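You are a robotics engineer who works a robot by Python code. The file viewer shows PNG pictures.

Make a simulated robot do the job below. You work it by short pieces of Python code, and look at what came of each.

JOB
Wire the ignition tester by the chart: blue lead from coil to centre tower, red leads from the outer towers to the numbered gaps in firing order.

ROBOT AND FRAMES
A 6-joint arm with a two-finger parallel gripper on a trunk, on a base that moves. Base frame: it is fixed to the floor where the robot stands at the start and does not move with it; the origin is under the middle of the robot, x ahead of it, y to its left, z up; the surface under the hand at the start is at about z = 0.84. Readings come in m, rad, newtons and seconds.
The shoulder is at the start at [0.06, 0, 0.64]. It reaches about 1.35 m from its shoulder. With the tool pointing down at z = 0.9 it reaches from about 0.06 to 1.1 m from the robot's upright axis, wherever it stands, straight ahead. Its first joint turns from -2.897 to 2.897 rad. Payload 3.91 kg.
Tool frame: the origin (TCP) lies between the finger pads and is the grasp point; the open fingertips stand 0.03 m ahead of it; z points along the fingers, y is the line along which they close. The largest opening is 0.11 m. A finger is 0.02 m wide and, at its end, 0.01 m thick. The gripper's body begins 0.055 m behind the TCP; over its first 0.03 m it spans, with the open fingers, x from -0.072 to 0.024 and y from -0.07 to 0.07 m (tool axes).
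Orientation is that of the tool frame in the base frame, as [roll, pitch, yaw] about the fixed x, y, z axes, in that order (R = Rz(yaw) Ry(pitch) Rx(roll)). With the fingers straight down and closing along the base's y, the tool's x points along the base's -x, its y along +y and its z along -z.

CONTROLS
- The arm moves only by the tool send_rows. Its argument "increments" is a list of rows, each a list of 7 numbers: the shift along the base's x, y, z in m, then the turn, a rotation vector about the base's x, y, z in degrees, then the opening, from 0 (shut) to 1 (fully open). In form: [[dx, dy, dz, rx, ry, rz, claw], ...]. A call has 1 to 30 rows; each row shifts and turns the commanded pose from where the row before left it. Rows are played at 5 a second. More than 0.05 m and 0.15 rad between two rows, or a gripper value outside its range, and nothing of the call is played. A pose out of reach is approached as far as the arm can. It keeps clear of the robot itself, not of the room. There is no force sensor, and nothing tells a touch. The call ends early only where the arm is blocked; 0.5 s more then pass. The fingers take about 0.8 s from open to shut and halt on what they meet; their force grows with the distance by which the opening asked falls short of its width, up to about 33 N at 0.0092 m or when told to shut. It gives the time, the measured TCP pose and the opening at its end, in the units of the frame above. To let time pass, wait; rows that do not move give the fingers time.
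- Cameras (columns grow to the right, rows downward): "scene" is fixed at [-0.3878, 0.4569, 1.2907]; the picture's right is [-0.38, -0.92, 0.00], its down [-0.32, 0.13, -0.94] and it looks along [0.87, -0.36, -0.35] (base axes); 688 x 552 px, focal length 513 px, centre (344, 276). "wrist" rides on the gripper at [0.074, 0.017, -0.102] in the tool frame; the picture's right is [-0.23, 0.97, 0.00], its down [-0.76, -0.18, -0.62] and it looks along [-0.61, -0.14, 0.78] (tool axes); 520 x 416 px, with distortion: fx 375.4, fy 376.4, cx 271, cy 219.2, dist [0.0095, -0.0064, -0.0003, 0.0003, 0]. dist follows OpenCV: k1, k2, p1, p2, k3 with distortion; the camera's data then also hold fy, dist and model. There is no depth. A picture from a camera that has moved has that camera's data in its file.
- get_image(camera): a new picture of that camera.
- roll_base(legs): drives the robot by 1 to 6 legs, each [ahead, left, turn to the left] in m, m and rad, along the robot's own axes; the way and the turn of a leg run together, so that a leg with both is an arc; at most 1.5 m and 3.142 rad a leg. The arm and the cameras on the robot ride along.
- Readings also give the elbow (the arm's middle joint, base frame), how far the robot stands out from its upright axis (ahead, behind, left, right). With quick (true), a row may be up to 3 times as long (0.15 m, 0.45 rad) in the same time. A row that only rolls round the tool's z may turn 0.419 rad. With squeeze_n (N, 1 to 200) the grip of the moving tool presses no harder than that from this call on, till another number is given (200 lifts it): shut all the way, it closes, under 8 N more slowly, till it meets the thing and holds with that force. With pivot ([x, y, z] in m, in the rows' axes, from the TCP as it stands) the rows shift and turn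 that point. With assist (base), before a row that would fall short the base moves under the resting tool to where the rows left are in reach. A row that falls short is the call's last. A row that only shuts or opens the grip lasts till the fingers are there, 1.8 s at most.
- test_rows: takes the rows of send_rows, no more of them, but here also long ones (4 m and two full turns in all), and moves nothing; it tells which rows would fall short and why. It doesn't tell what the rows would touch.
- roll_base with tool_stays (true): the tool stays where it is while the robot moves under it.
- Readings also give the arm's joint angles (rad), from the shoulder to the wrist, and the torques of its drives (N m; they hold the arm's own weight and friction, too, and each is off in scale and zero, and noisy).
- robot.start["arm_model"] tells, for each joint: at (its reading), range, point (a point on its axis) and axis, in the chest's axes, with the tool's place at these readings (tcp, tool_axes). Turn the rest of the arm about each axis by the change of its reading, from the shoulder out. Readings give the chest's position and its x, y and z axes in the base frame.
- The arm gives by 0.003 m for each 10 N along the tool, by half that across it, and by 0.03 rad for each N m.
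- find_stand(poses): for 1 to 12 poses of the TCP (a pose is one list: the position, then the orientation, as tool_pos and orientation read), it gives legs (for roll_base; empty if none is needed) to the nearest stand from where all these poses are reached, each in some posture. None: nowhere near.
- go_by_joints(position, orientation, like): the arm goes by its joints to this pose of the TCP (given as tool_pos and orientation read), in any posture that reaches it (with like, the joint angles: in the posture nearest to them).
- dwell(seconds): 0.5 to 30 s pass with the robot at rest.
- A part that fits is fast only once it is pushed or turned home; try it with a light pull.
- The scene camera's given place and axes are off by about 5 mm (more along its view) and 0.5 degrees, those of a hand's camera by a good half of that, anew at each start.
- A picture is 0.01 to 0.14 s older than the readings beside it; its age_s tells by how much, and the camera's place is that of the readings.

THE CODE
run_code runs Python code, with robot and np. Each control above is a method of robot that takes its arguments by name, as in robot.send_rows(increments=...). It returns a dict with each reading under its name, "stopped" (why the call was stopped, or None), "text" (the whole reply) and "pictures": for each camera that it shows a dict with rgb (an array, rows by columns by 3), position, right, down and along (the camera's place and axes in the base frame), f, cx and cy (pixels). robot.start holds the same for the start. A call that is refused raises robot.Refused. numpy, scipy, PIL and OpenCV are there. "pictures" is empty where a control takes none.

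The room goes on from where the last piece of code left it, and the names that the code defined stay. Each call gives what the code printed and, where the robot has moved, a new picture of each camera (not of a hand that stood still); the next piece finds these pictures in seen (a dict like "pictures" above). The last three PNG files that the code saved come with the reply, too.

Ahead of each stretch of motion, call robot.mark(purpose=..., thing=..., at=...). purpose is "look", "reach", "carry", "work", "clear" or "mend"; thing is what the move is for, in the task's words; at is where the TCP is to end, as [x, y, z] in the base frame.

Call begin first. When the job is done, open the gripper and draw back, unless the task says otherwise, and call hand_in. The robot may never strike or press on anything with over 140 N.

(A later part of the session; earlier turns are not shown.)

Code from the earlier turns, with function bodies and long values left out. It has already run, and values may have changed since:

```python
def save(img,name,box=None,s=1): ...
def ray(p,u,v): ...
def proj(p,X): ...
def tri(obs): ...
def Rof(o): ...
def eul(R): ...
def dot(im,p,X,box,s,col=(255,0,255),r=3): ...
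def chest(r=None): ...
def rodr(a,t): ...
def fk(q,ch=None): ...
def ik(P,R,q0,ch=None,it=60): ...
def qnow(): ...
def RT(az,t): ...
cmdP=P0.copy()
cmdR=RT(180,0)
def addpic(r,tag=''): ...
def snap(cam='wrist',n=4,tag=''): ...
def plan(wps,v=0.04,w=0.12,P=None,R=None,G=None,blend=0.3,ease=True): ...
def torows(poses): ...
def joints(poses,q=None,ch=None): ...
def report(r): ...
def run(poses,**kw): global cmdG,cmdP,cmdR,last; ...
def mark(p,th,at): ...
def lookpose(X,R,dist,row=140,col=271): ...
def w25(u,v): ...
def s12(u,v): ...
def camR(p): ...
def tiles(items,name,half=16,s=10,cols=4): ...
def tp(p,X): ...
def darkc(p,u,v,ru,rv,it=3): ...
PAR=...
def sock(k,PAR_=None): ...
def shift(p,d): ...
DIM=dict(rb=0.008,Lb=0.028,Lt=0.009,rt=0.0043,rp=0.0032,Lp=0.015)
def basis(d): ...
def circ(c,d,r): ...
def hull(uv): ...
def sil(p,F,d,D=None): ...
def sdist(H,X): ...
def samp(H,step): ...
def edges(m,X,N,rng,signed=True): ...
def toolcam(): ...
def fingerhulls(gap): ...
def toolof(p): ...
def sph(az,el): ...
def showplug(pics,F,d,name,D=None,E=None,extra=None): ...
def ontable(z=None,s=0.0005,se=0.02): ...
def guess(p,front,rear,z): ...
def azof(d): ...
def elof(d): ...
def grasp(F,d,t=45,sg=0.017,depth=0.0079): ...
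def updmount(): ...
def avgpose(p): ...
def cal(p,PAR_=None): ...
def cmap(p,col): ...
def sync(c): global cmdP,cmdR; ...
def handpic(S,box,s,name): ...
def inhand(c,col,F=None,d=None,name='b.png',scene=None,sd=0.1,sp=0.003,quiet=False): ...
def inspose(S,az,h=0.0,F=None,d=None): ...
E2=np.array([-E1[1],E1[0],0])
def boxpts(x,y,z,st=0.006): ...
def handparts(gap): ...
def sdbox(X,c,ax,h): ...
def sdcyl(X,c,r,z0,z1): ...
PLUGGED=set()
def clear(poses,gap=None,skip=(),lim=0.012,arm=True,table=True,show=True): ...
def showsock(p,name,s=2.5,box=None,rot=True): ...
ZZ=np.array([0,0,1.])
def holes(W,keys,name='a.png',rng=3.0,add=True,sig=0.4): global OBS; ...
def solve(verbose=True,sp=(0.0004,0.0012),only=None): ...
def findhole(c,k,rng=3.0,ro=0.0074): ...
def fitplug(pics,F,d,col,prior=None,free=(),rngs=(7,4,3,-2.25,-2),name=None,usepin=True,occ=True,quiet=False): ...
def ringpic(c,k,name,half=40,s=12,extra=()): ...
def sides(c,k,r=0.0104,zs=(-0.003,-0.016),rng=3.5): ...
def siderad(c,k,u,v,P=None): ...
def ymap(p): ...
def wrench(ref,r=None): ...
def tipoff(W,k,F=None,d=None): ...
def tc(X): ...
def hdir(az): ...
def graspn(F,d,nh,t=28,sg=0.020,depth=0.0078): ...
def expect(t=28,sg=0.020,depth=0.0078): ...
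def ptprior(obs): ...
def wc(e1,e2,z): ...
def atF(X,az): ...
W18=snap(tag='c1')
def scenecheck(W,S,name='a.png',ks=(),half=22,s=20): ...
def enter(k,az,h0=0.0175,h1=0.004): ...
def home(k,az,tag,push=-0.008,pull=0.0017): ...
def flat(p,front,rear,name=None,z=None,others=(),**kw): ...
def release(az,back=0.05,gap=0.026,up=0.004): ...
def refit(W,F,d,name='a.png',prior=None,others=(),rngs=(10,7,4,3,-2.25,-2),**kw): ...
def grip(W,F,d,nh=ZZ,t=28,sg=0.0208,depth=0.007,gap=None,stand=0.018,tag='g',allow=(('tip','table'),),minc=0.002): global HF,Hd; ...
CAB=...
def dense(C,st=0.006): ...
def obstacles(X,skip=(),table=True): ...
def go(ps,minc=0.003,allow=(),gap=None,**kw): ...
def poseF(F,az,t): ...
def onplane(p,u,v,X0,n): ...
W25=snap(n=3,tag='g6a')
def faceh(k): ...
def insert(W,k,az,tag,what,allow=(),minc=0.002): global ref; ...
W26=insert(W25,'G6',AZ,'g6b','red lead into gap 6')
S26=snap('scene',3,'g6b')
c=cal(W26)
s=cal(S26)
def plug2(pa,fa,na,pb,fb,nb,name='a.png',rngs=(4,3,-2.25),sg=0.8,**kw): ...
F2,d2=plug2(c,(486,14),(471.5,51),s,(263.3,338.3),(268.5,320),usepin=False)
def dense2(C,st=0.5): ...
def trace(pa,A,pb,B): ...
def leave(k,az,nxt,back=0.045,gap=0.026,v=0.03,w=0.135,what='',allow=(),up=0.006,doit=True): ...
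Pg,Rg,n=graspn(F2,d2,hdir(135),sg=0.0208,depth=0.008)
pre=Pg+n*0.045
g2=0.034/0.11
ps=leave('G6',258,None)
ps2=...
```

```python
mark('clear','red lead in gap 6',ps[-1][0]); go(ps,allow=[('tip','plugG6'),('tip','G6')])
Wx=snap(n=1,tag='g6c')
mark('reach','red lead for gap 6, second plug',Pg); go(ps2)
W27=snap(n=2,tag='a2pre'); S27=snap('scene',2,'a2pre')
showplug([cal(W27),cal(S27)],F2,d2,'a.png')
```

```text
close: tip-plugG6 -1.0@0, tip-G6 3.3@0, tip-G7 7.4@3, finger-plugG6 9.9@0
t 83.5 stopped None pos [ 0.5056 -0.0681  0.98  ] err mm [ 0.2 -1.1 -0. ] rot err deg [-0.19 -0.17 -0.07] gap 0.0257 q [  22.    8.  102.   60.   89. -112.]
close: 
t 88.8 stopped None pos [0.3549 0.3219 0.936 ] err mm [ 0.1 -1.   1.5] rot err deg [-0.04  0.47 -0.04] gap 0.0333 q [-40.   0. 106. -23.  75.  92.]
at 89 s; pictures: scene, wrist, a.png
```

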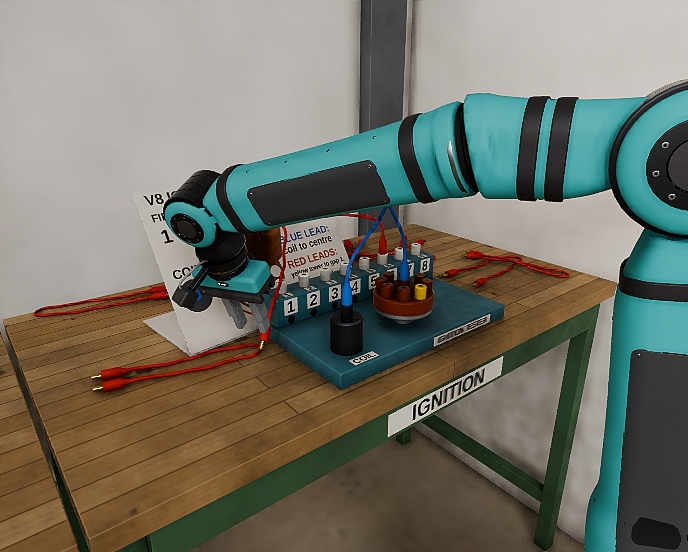

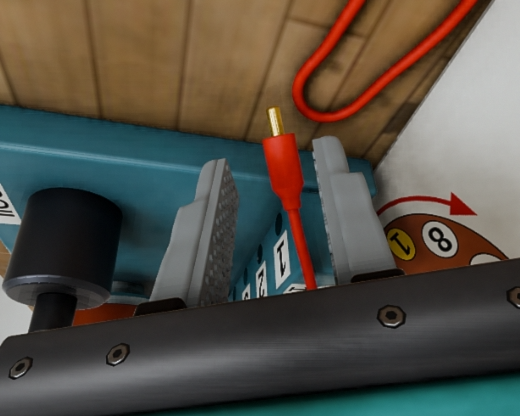

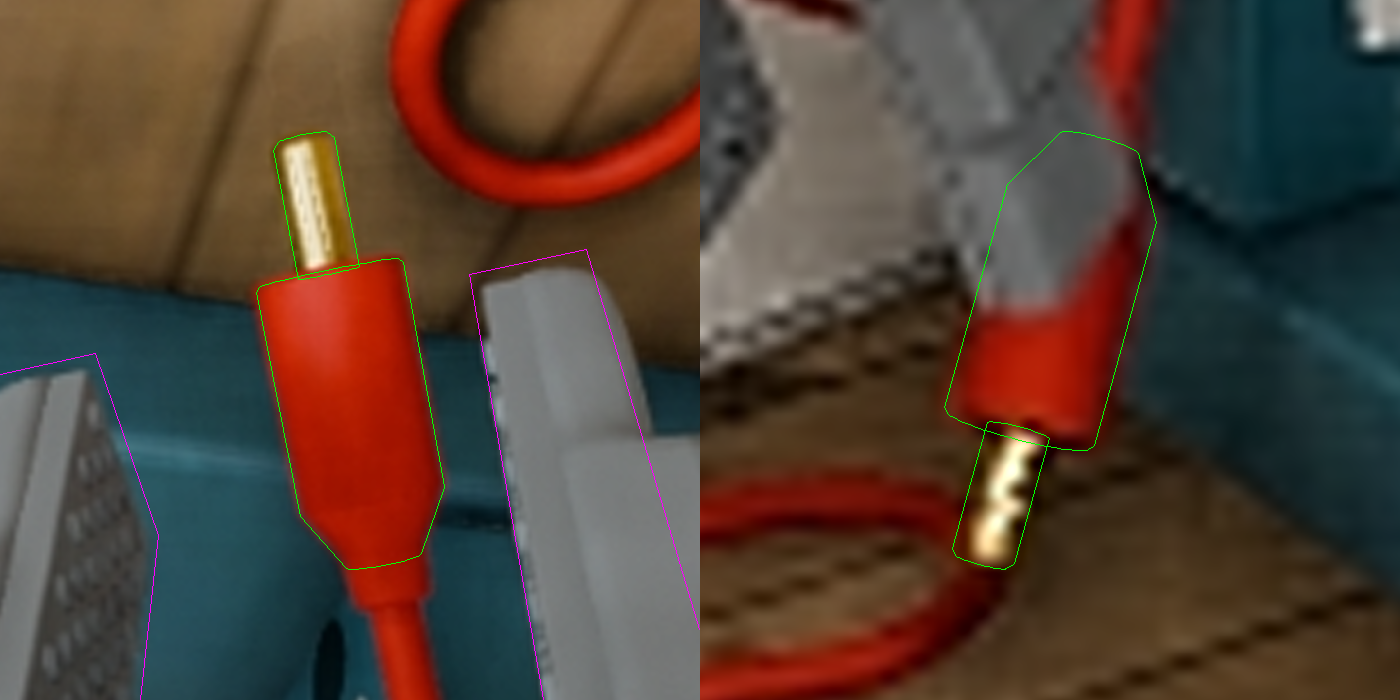

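```python
F2,d2=refit(W27,F2,d2,prior=lambda F,d:[],others=[W26,S26],rngs=(3,-2.25,-2),usepin=False,name=None)
W28=grip(W27,F2,d2,nh=hdir(135),depth=0.0082,t=29,tag='a2g',stand=0.02)
```

```text
plug F [0.379  0.2963 0.8713] d [-0.4716  0.4315 -0.769 ] az 137.5 el -50.3 n 224 rms 0.26 {}
sync [ 0.2 -1.   1.7] [-0.04  0.5  -0.05]
close: orange-~A 9.5@4
t 90.9 stopped None pos [0.3805 0.3    0.9037] err mm [ 0.9  2.5 -2.2] rot err deg [-0.41 -0.26 -0.08] gap 0.0151 q [-37.   1. 108. -23.  71.  89.]
force [ 1.   0.2 -1.1]
expect [0.0122 0.     0.0324]
plug F [0.3821 0.2964 0.8695] d [-0.4244  0.387  -0.8186] az 137.6 el -54.9 n 110 rms 0.33 {}
in hand F [0.0095 0.0001 0.0331] d [0.8368 0.0039 0.5475] angle 33.2 tip [0.0219 0.0002 0.0413]
at 91 s; pictures: scene, wrist, b.png
```

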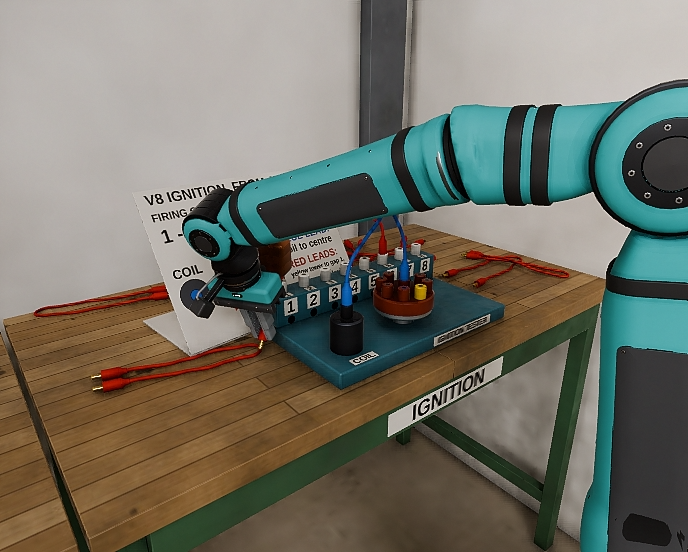

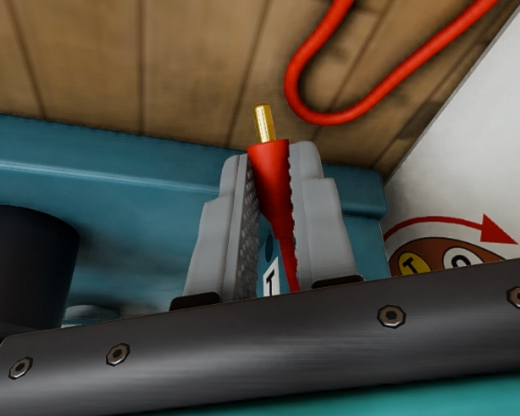

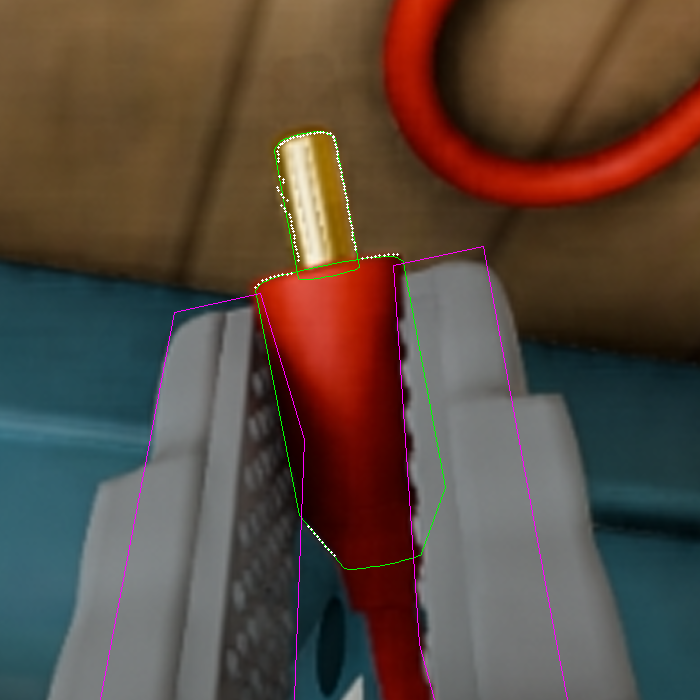

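```python
HF,Hd=inhand(cal(W28),'red',F=np.array([0.0100,0,0.0325]),d=np.array([0.862,0,0.507]),sd=0.015,sp=0.001,name=None)
del CAB['A']
for az in(88,94,100):
    P,R=inspose(sock('T4'),az,-0.001); print(az,np.degrees(joints([(P,R,0)])).round(0),end=' '); clear([(P,R,0)],lim=0.025)
AZ=95
Ph,Rh=inspose(sock('T4'),AZ,0.030)
ps=plan([(cmdP+[-0.008,0.008,0.035],cmdR,0),(*poseF(wc(-0.23,0.085,0.985),118,-38),0),(*poseF(wc(-0.12,0.075,1.0),102,-56),0),(Ph+hdir(AZ)*0.02+[0,0,0.012],Rh,0),(Ph,Rh,0)],v=0.022,w=0.1)
mark('carry','red lead from gap 6, second plug',inspose(sock('T4'),AZ,0)[0]); r=go(ps)
W29=snap(n=3,tag='t4a'); S29=snap('scene',3,'t4a'); showsock(cal(W29),'b.png'); save(S29['rgb'],'c.png',(250,130,500,390),5)
```

```text
plug F [0.3821 0.2963 0.8692] d [-0.4362  0.4138 -0.7991] az 136.5 el -53.0 n 114 rms 0.36 {}
in hand F [0.0095 0.0001 0.0334] d [0.8548 0.0138 0.5188] angle 31.3 tip [0.0222 0.0003 0.0411]
88 [[-23.   3. 107. -51. 100. 120.]] close: tip-T4 0.5@0, orange-~blue 6.0@0, tip-T3 6.8@0, cam-G2 9.7@0, tip-plugC 13.5@0, finger-T3 13.8@0, cam-G1 14.0@0, tip-C 16.2@0, body-~blue 20.9@0, finger-T4 21.0@0, cam-bar 21.4@0, tip-T5 21.9@0, tip-cap 22.3@0, finger-plugC 22.9@0, finger-T2 23.2@0
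94 [[-24.   1. 109. -53.  96. 117.]] close: tip-T4 0.5@0, orange-~blue 3.1@0, tip-T3 7.7@0, body-~blue 11.4@0, finger-T3 13.7@0, tip-plugC 14.0@0, tip-C 15.3@0, cam-G1 17.8@0, finger-plugC 20.0@0, finger-T4 21.0@0, tip-T5 21.2@0, finger-T2 21.6@0, tip-cap 22.3@0, cam-bar 24.6@0, tip-~blue 24.7@0
100 [[-25.  -1. 111. -56.  91. 115.]] close: tip-T4 0.5@0, orange-~blue 1.5@0, body-~blue 1.7@0, tip-T3 8.5@0, finger-T3 13.7@0, tip-C 14.5@0, tip-plugC 14.5@0, finger-plugC 17.2@0, body-plugK 19.6@0, tip-T5 20.5@0, finger-T2 20.5@0, finger-T4 21.0@0, tip-cap 22.3@0, finger-~blue 22.3@0, tip-~blue 24.0@0, tip-T2 24.7@0
close: body-~blue 3.0@17, orange-~blue 5.7@17
t 94.9 stopped None pos [0.4011 0.069  1.0026] err mm [-1.2  0.1 -3.6] rot err deg [-0.33 -0.09  0.17] gap 0.0151 q [-25.   0. 108. -54.  97. 115.]
at 95 s; pictures: scene, wrist, b.png, c.png
```

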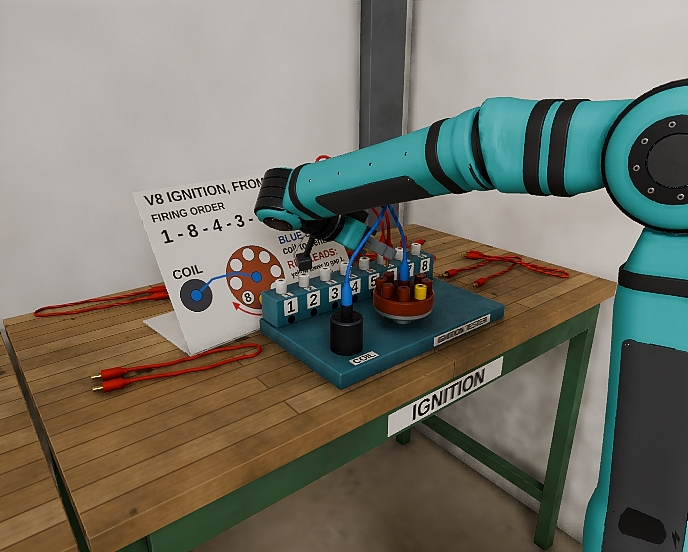

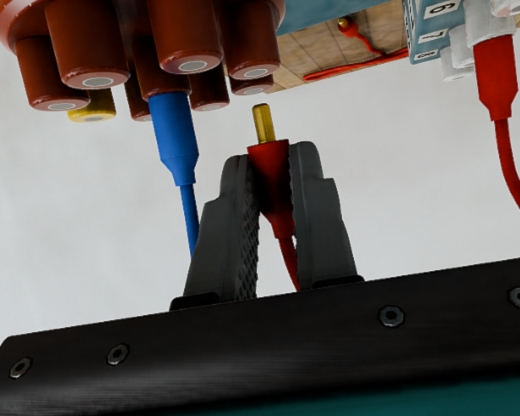

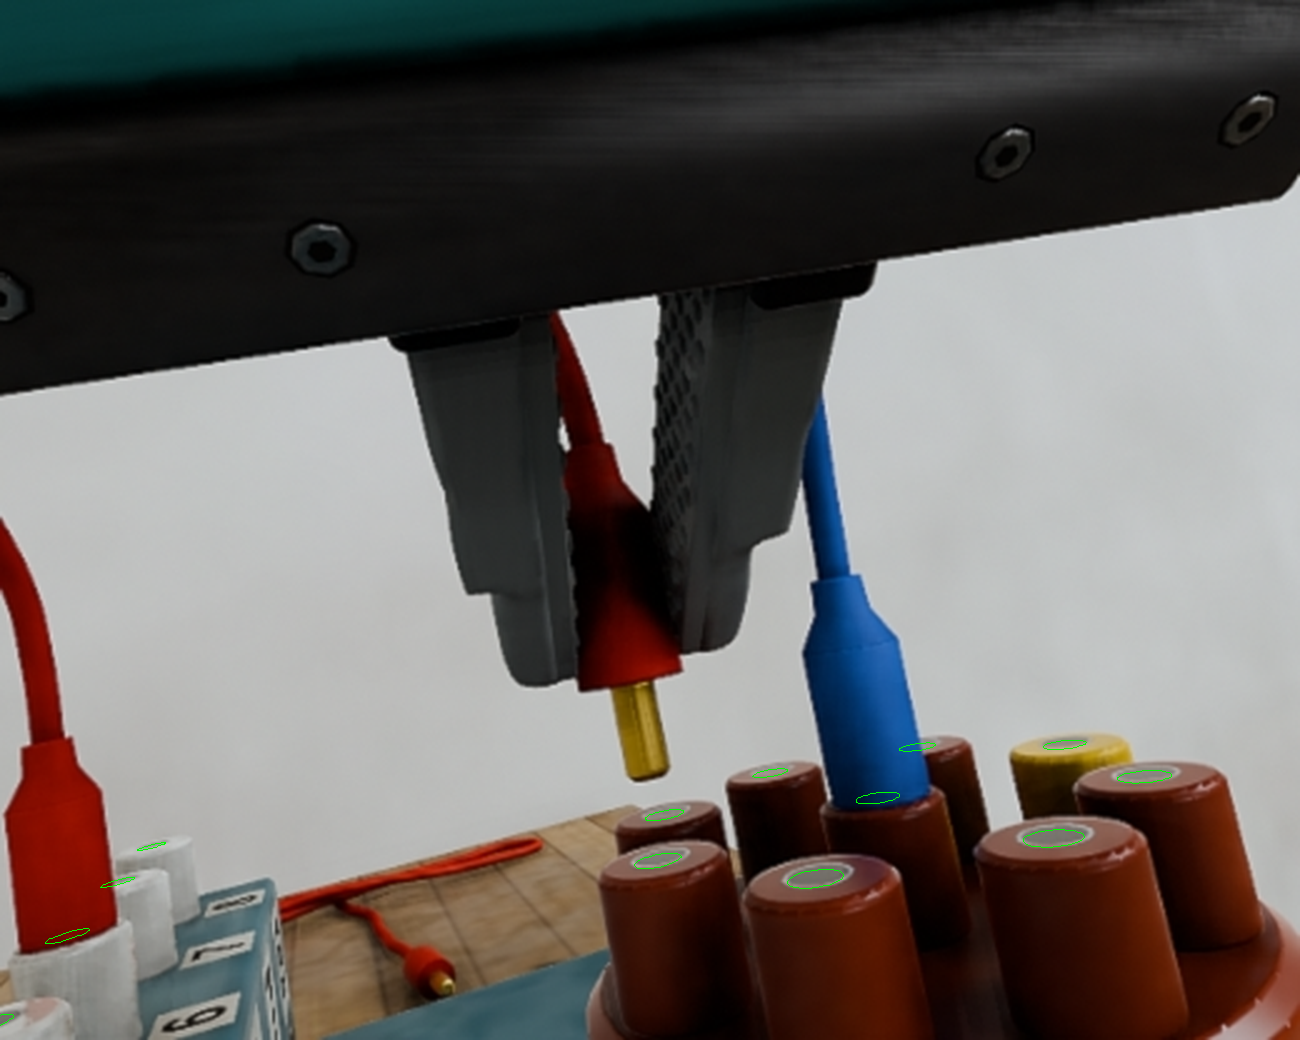

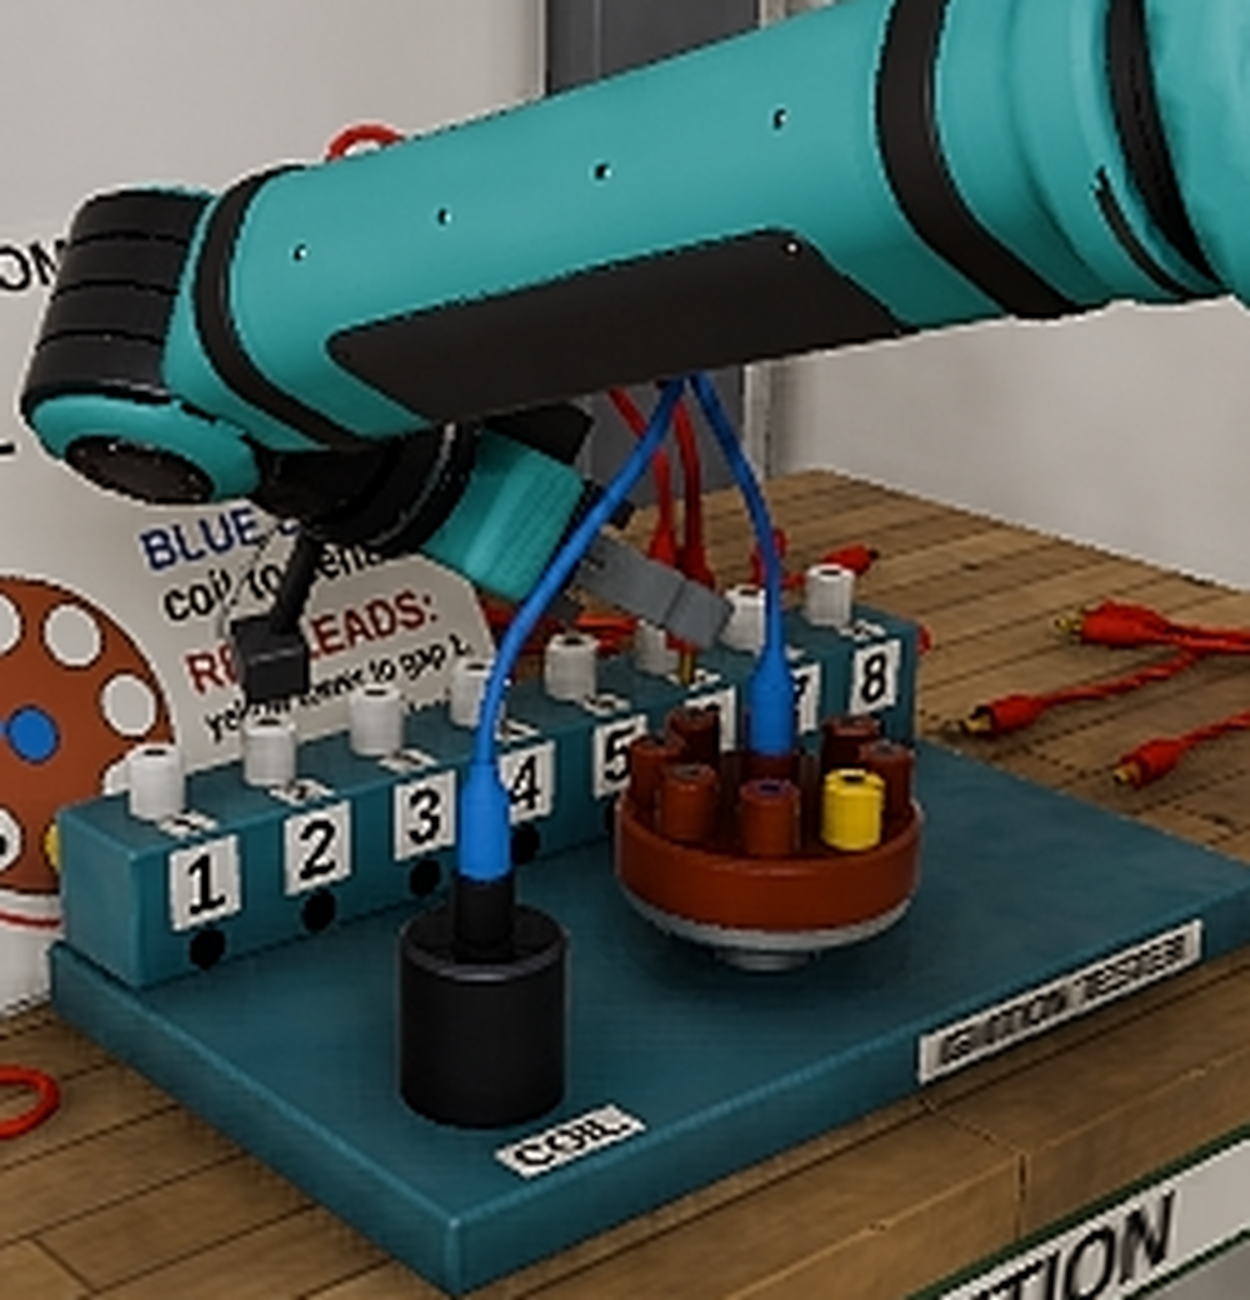

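```python
def measure(W,k,keys,S=None,sd=0.02,sp=0.001,rng=3.5,full=False):
    global HF,Hd
    holes(W,keys,rng=rng,sig=0.3,name='a.png')
    PAR.setdefault('c_'+W['tag'],np.zeros(6))
    if full: solve(0)
    solve(1,only=['c_'+W['tag']])
    HF,Hd=inhand(cal(W),'red',sd=sd,sp=sp,name='b.png'); tipoff(W,k)
    if S is not None: scenecheck(W,S,'c.png',ks=keys,half=20,s=16)
measure(W29,'T4',['T4','T3','T2','T1','T0','T5','T6'],S29,full=True)
```

```text
T4 [-1.   1.5] 0.29; T3 [-0.8  1.3] 0.38; T2 [-0.6  1.3] 0.23; T1 [-0.4  1. ] 0.31; T0 [-0.3  1. ] 0.11; T5 [-0.8  0.9] 0.48; T6 [-0.8  0.7] 0.55; 
wrist t4a T4(0.1,-0.3) T3(-0.1,0.1) T2(0.0,0.0) T1(-0.0,0.1) T0(-0.1,-0.1) T5(0.0,0.1) T6(0.2,0.1)
c_t4a [ 0.0002 -0.0002 -0.0003  0.0004  0.0004  0.    ] +- [0.2 0.2 0.2 0.9 0.9 1. ]
plug F [0.4035 0.0464 0.9784] d [-0.0077  0.0066 -0.9999] az 139.4 el -89.4 n 118 rms 0.16 {}
in hand F [ 0.0102 -0.0001  0.0326] d [0.8614 0.0052 0.5079] angle 30.5 tip [ 0.023  -0.      0.0402]
T4 tip - hole mm [-0.6  1.2 12.6] face z 27.5 axis [-0.008  0.007 -1.   ]
at 95 s; pictures: a.png, b.png, c.png
```

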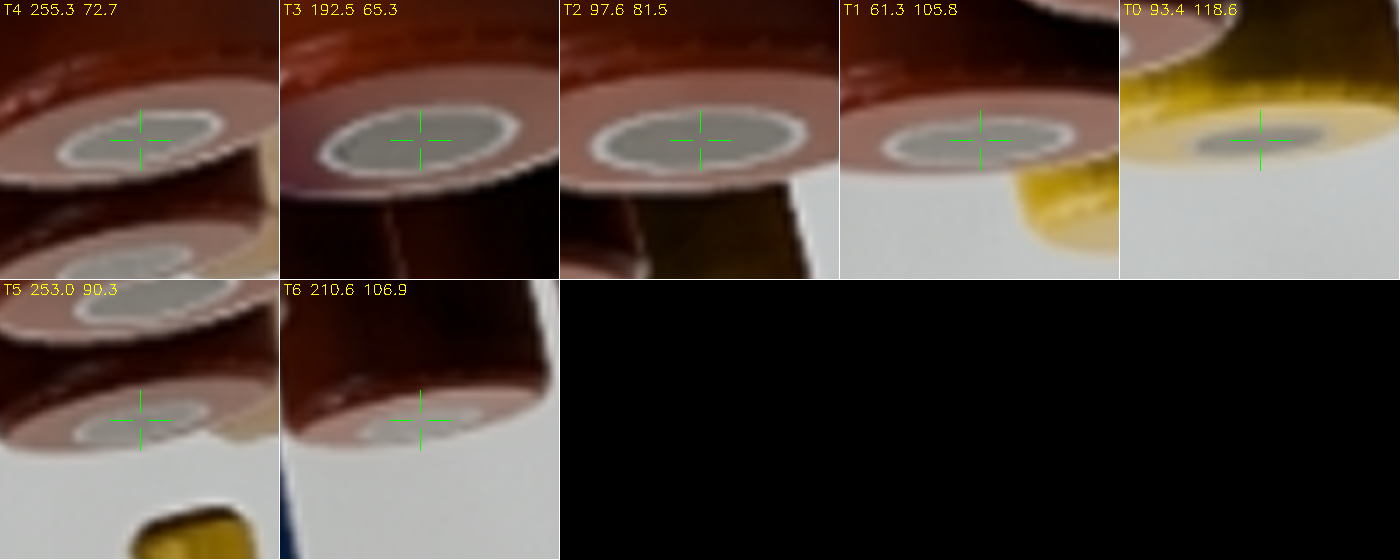

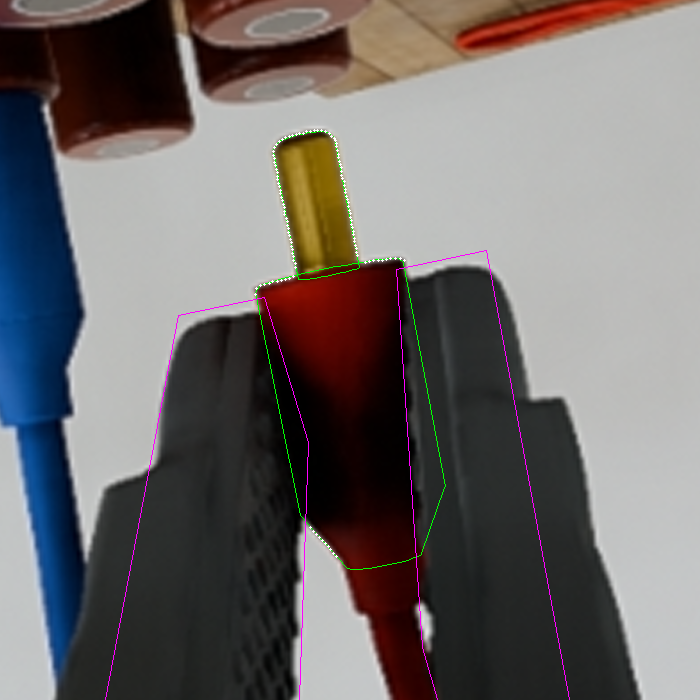

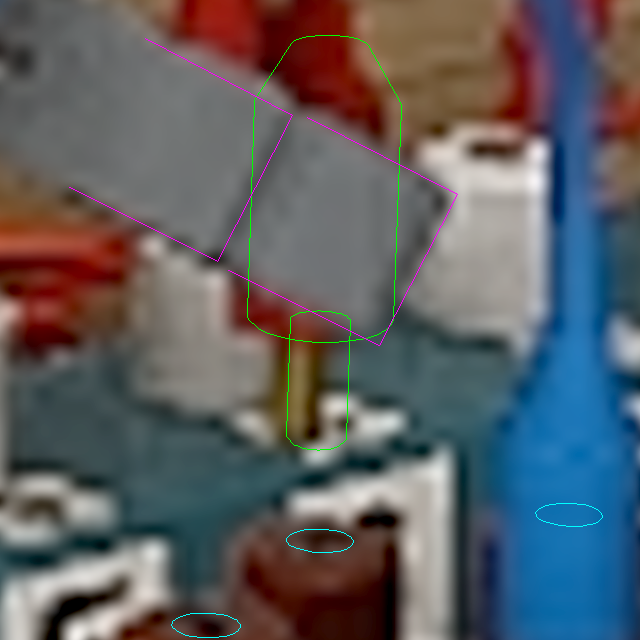

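```python
f1,d1=inhand(cal(W29),'red',sd=0.05,sp=0.01,name=None)
f0,d0=inhand(cal(W25),'red',F=np.array([0.0108,0,0.0338]),d=np.array([0.8827,0,0.47]),sd=0.05,sp=0.01,name=None)
f0,d0=inhand(cal(W18),'blue',F=np.array([0.0097,0,0.033]),d=np.array([0.86,0,0.51]),sd=0.05,sp=0.01,name=None)
def nudge(mm):
    """move the in-hand estimate toward the camera along the line of sight"""
    global HF
    v=toolcam()['position']-HF; HF=HF+v/np.linalg.norm(v)*mm/1000
S29=snap('scene',8,'t4a'); scenecheck(W29,S29,'c.png',ks=['T4','T3','T2','T1','G7','G5'],half=26,s=20)
```

```text
plug F [0.4036 0.0477 0.9785] d [-0.0123  0.0138 -0.9998] az 131.6 el -88.9 n 117 rms 0.11 {}
in hand F [0.0108 0.0001 0.0315] d [0.8653 0.0013 0.5013] angle 30.1 tip [0.0236 0.0001 0.0389]
plug F [0.5188 0.0001 0.9794] d [-0.0128 -0.0291 -0.9995] az -113.7 el -88.2 n 125 rms 0.20 {}
in hand F [0.011  0.0002 0.0335] d [ 0.8924 -0.      0.4512] angle 26.8 tip [0.0243 0.0002 0.0402]
plug F [0.3637 0.0329 0.9791] d [-0.0069 -0.0256 -0.9996] az -105.1 el -88.5 n 114 rms 0.09 {}
in hand F [ 0.0096 -0.0002  0.033 ] d [ 0.8534 -0.0001  0.5213] angle 31.4 tip [ 0.0223 -0.0002  0.0408]
at 95 s; pictures: c.png
```

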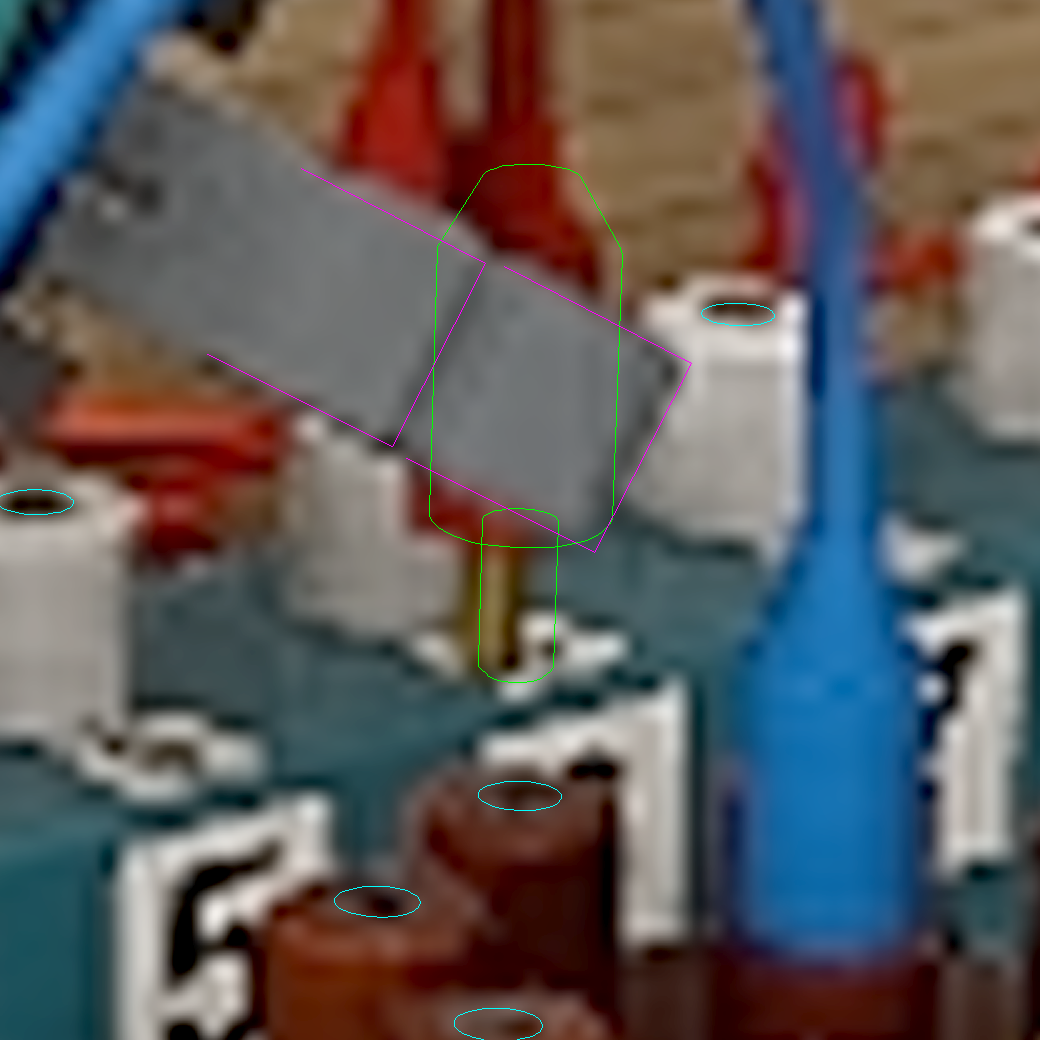

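```python
HF,Hd=f1,d1; nudge(0.3); tipoff(W29,'T4')
W30=insert(W29,'T4',AZ,'t4b','red lead into the tower for gap 6')
```

```text
T4 tip - hole mm [-0.6  2.9 12.8] face z 27.7 axis [-0.012  0.014 -1.   ]
sync [-0.4  0.2 -2.3] [-0.31 -0.11  0.16]
close: orange-~blue 2.0@5, body-~blue 3.5@0, tip-T4 5.7@7
t 96.9 stopped None pos [0.4023 0.0661 0.9826] err mm [ 0.2 -0.7  2.7] rot err deg [-0.36  0.03 -0.12] gap 0.0151 q [-25.   1. 110. -55.  96. 118.]
force [ 0.6 -4.   5.2] face mm 6.8
t 97.9 stopped None pos [0.4018 0.0677 0.9749] err mm [-0.3  0.9  7. ] rot err deg [-0.65  0.03 -0.4 ] gap 0.0151 q [-25.   1. 110. -55.  96. 118.]
force [-1.8 -5.  21.6]
T4 tip - hole mm [  0.    0.1 -15.1] face z -0.2 axis [-0.001 -0.012 -1.   ]
t 98.6 stopped None pos [0.402  0.0674 0.9751] err mm [-0.1  0.6 -2.5] rot err deg [-0.11  0.42 -0.36] gap 0.0151 q [-25.   1. 110. -55.  96. 118.]
force [-4.1 -0.7 -5.3]
T4 tip - hole mm [ -0.3  -0.1 -15.3] face z -0.4 axis [-0.008 -0.001 -1.   ]
at 99 s; pictures: scene, wrist, b.png
```

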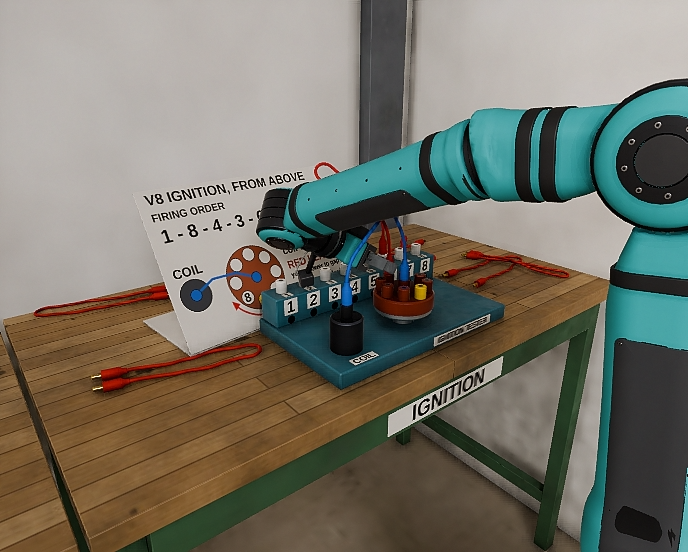

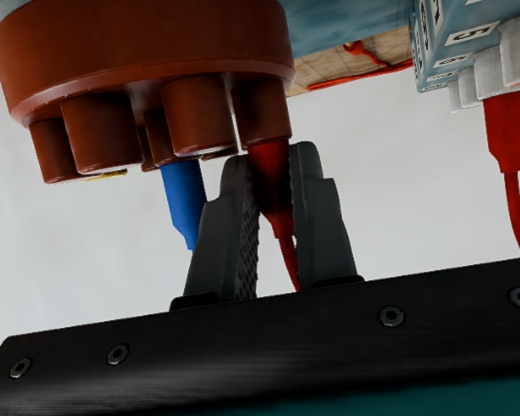

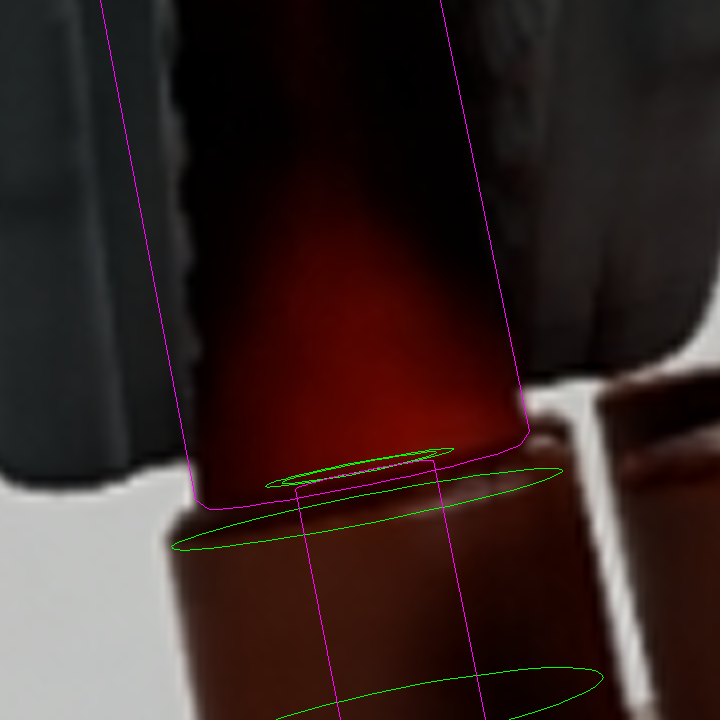

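```python
PLUGGED.add('T4')
ps=leave('T4',AZ,None,back=0.05); Pb,g=ps[-1][0],ps[-1][2]
ps+=plan([(Pb+hdir(AZ)*0.06+[0,0,0.02],cmdR,g),(Pb+hdir(102)*0.2+[0,0,0.085],RT(100,-50),g)],P=Pb,G=g,v=0.032,ease=False)
mark('clear','red lead from gap 6',ps[-1][0]); go(ps,allow=[('tip','plugT4'),('tip','T4')])
W31=snap(n=1,tag='t4c'); S31=snap('scene',1,'t4c'); save(W31['rgb'][::-1,::-1],'b.png',s=2.5); save(S31['rgb'],'c.png',(250,110,500,370),5)
```

```text
close: tip-plugT4 -0.9@0, orange-~blue 1.6@0, tip-T4 2.2@0, tip-T3 5.1@2, finger-plugT4 6.9@0, tip-plugC 8.5@1, body-~blue 8.7@0, tip-C 9.7@1
t 101.9 stopped None pos [0.3567 0.3138 1.0667] err mm [ 0.6  1.6 -0.7] rot err deg [ 0.11  0.27 -0.14] gap 0.0259 q [-45.   7.  91. -42. 111. 119.]
at 102 s; pictures: scene, wrist, b.png, c.png
```

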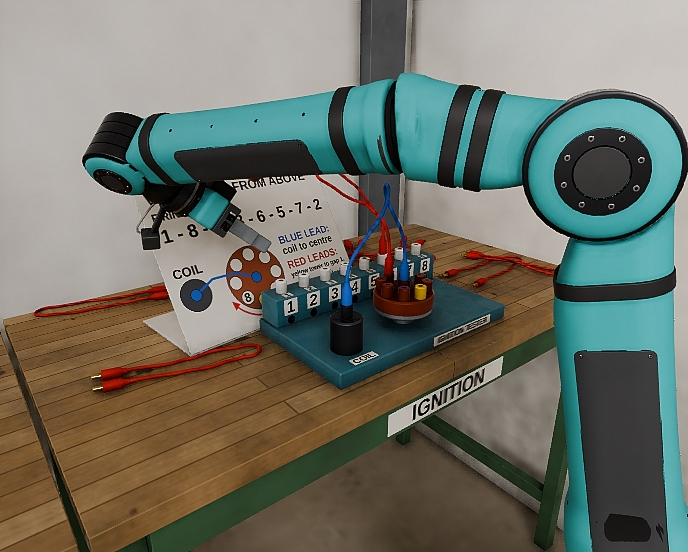

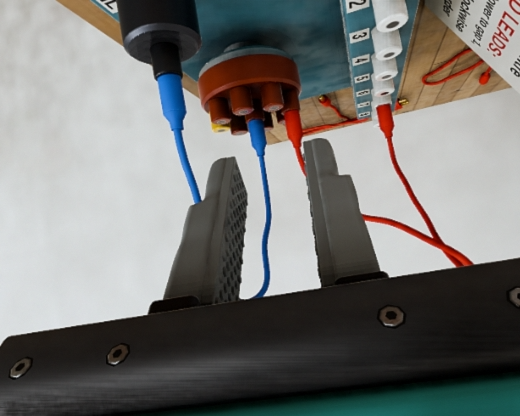

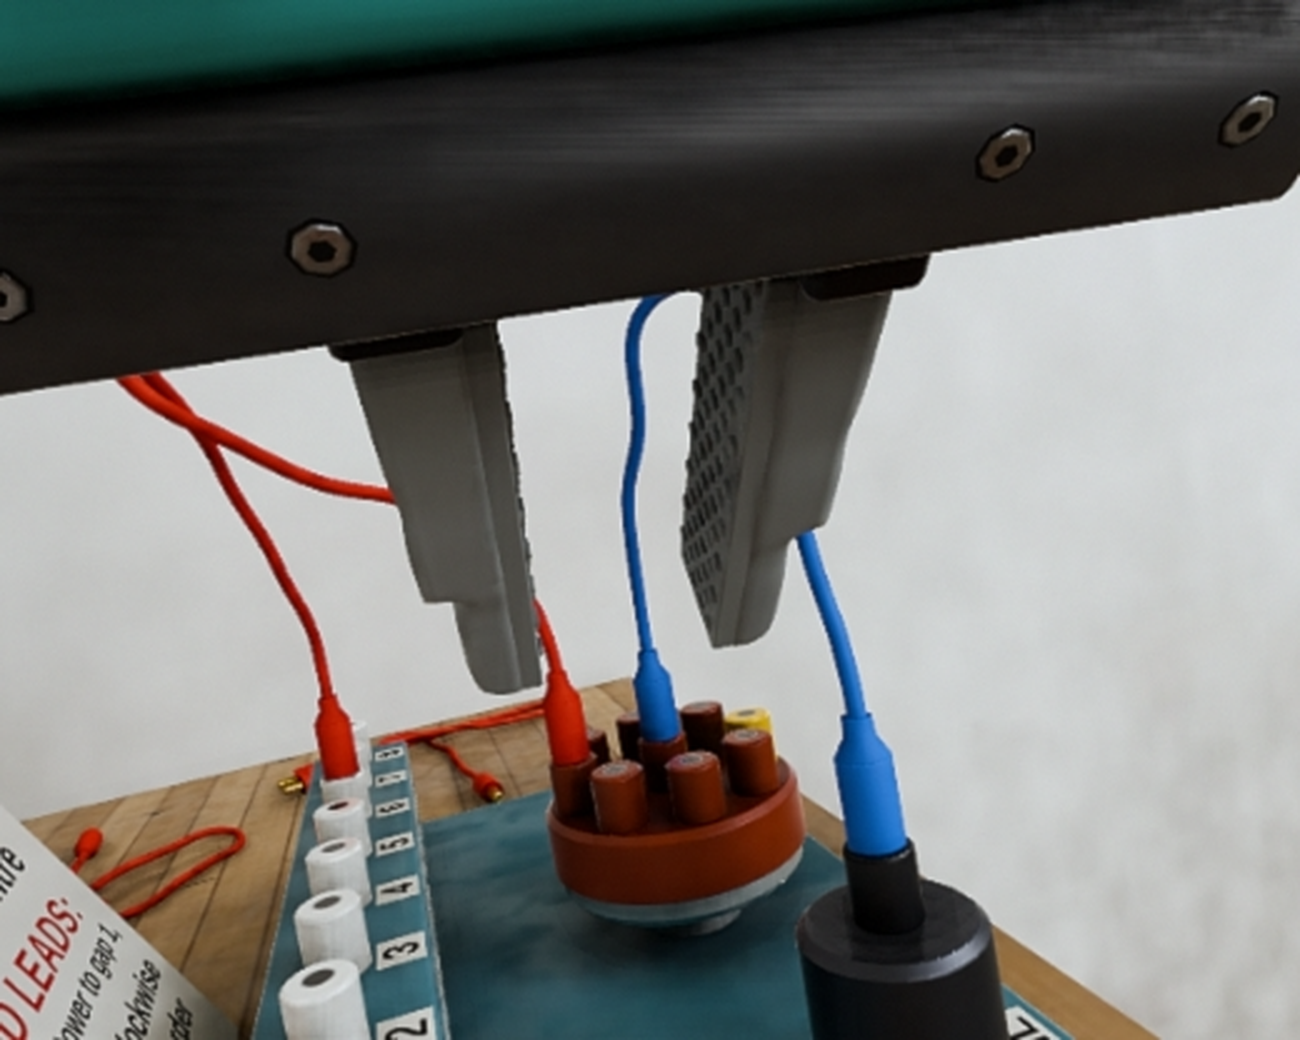

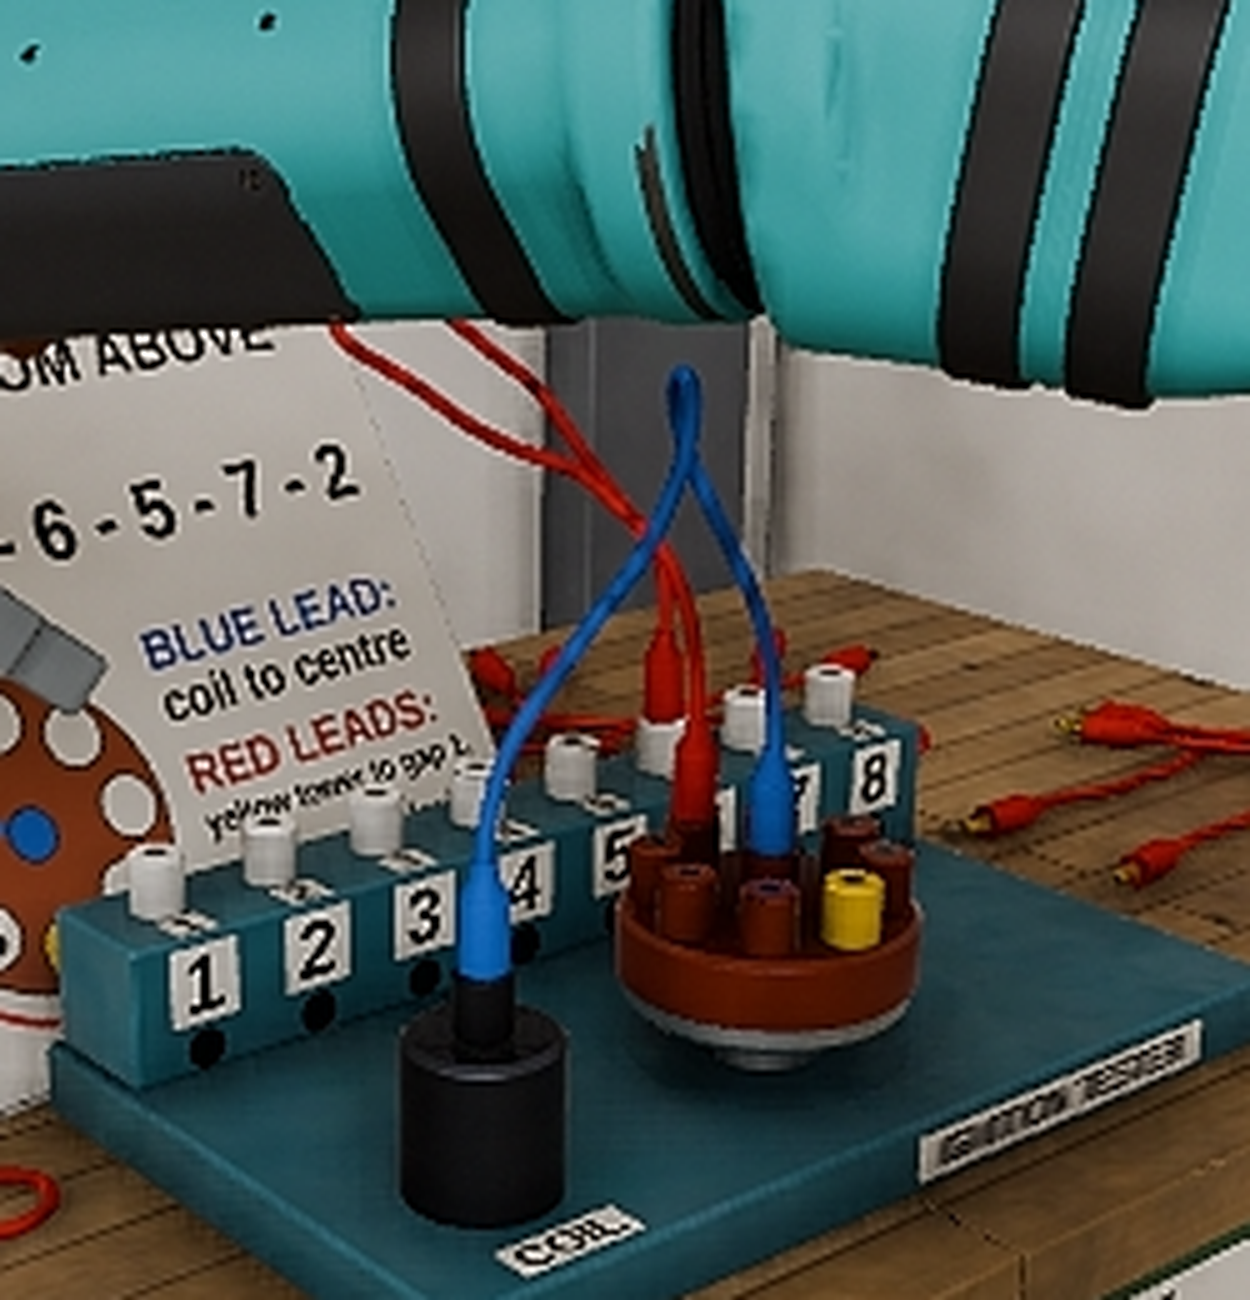

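```python
c=cal(W31); s=cal(S31)
def R25(pts): return [((1300-u)/2.5-0.5,(1040-v)/2.5-0.5) for u,v in pts]
def SC(pts,x0,y0,s_): return [(x0+(u+0.5)/s_-0.5,y0+(v+0.5)/s_-0.5) for u,v in pts]
ta=trace(s,SC([(695,630),(675,570),(640,525),(580,470),(490,437),(400,380),(335,325)],250,110,5),c,R25([(560,672),(548,620),(535,600),(490,535),(440,505),(395,497),(330,485),(250,448),(190,422),(120,378),(60,330)]))
tb=trace(s,SC([(660,570),(630,520),(580,450),(530,380),(460,322)],250,110,5),c,R25([(326,695),(315,640),(290,590),(245,510),(205,440),(150,375),(110,320)]))
for t in(ta,tb): print([[tc(y).tolist() for y in x] for x in t])
```

```text
[[[0.001, 0.045, 0.07]], [[-0.0, 0.054, 0.091]], [[-0.008, 0.066, 0.107]], [[-0.013, 0.094, 0.123]], [[-0.034, 0.12, 0.134]], [[-0.055, 0.147, 0.153]], [[-0.069, 0.169, 0.172]]]
[[[0.072, 0.141, 0.06]], [[0.058, 0.145, 0.083]], [[0.037, 0.152, 0.114]], [[0.017, 0.159, 0.143]], [[-0.013, 0.166, 0.168]]]
at 102 s; pictures: none, as the robot has not moved
```

```python
def rel(e1,e2,s_): return wc(e1,e2,sock('C')[2]+s_)
CAB['X']=np.array([sock('T4')+[0,0,0.04]]+[x[0] for x in ta]+[rel(-0.068,0.175,0.195),rel(-0.04,0.172,0.195)]+[x[0] for x in tb[::-1]]+[sock('G6')+[0,0,0.04]])
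S31b=snap('scene',5,'t4c'); s=cal(S31b)
FB1,dB1=flat(s,(101.5,386.5),(128,382),'a.png',rngs=(5,4,3)); FB2,dB2=flat(s,(101,375),(127,370.5),'b.png',rngs=(5,4,3))
for F,d in((FB1,dB1),(FB2,dB2)):
    Pg,Rg,n=graspn(F,d,ZZ,sg=0.0208,depth=0.007); print(np.degrees(joints([(Pg,Rg,0)])).round(0)); clear([(Pg,Rg,0.25),(Pg+[0,0,0.045],Rg,0.25)],lim=0.04)
for k,azs in(('G4',(125,132,139,146)),('T2',(70,75,80,85))):
  for az in azs:
    P,R=inspose(sock(k),az,-0.001); print(k,az,np.degrees(joints([(P,R,0)])).round(0),end=' '); clear([(P,R,0)],lim=0.02,skip=[k])
```

```text
plug F [0.3681 0.5501 0.8477] d [-0.0818  0.9966 -0.0004] az 94.7 el -0.0 n 43 rms 0.44 {}
plug F [0.4059 0.5533 0.8477] d [-0.0572  0.9984  0.0003] az 93.3 el 0.0 n 39 rms 0.45 {}
[[-39.  10. 102.  28.  55. 111.]]
close: tip-table 1.5@0, orange-table 11.5@0, orange-chart 15.2@0, finger-table 23.6@0
[[-38.  13.  99.  28.  55. 111.]]
close: orange-chart -1.2@0, tip-table 1.5@0, orange-table 11.4@0, finger-table 23.5@0, body-chart 32.0@0, wrist-chart 37.4@0
G4 125 [[-26.   1. 111. -64.  72. 105.]] close: orange-~X -0.7@0, cam-G1 3.2@0, cam-bar 17.9@0, finger-G3 19.3@0
G4 132 [[-26.  -1. 113. -65.  66. 102.]] close: orange-~X -1.0@0, finger-G3 18.2@0, tip-G3 18.8@0
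G4 139 [[-25.  -4. 115. -67.  59.  99.]] close: orange-~X 0.3@0, finger-G3 16.8@0, tip-G3 18.0@0, wrist-~blue 18.2@0
G4 146 [[-24.  -6. 117. -68.  52.  95.]] close: orange-~X -0.5@0, wrist-~blue 1.0@0, fore-~blue 9.5@0, wrist-plugK 12.0@0, finger-G3 15.8@0, tip-G3 17.9@0
T2 70 [[-24.   4. 106. -42. 113. 133.]] close: orange-~blue -0.2@0, body-~blue 1.1@0, tip-T3 4.6@0, cam-G1 9.2@0, body-plugK 10.6@0, finger-T3 14.8@0, tip-T1 15.6@0, tip-plugC 16.1@0, cam-G2 16.9@0, cam-bar 17.2@0
T2 75 [[-26.   3. 108. -44. 110. 131.]] close: body-~blue -1.6@0, orange-~blue -0.9@0, body-plugK 3.7@0, tip-T3 4.4@0, cam-G1 10.0@0, tip-T1 14.4@0, finger-T3 16.1@0, tip-plugC 17.4@0, cam-bar 19.8@0
T2 80 [[-27.   2. 109. -47. 108. 128.]] close: orange-~blue -1.7@0, body-~blue -1.6@0, body-plugK -1.1@0, tip-T3 4.3@0, tip-T1 13.0@0, finger-T3 17.7@0, tip-plugC 18.9@0, cam-G1 19.5@0
T2 85 [[-28.   1. 111. -49. 105. 126.]] close: body-plugK -1.9@0, orange-~blue -0.7@0, body-~blue 0.1@0, tip-T3 4.3@0, tip-T1 11.7@0, finger-T3 19.6@0
at 102 s; pictures: a.png, b.png
```

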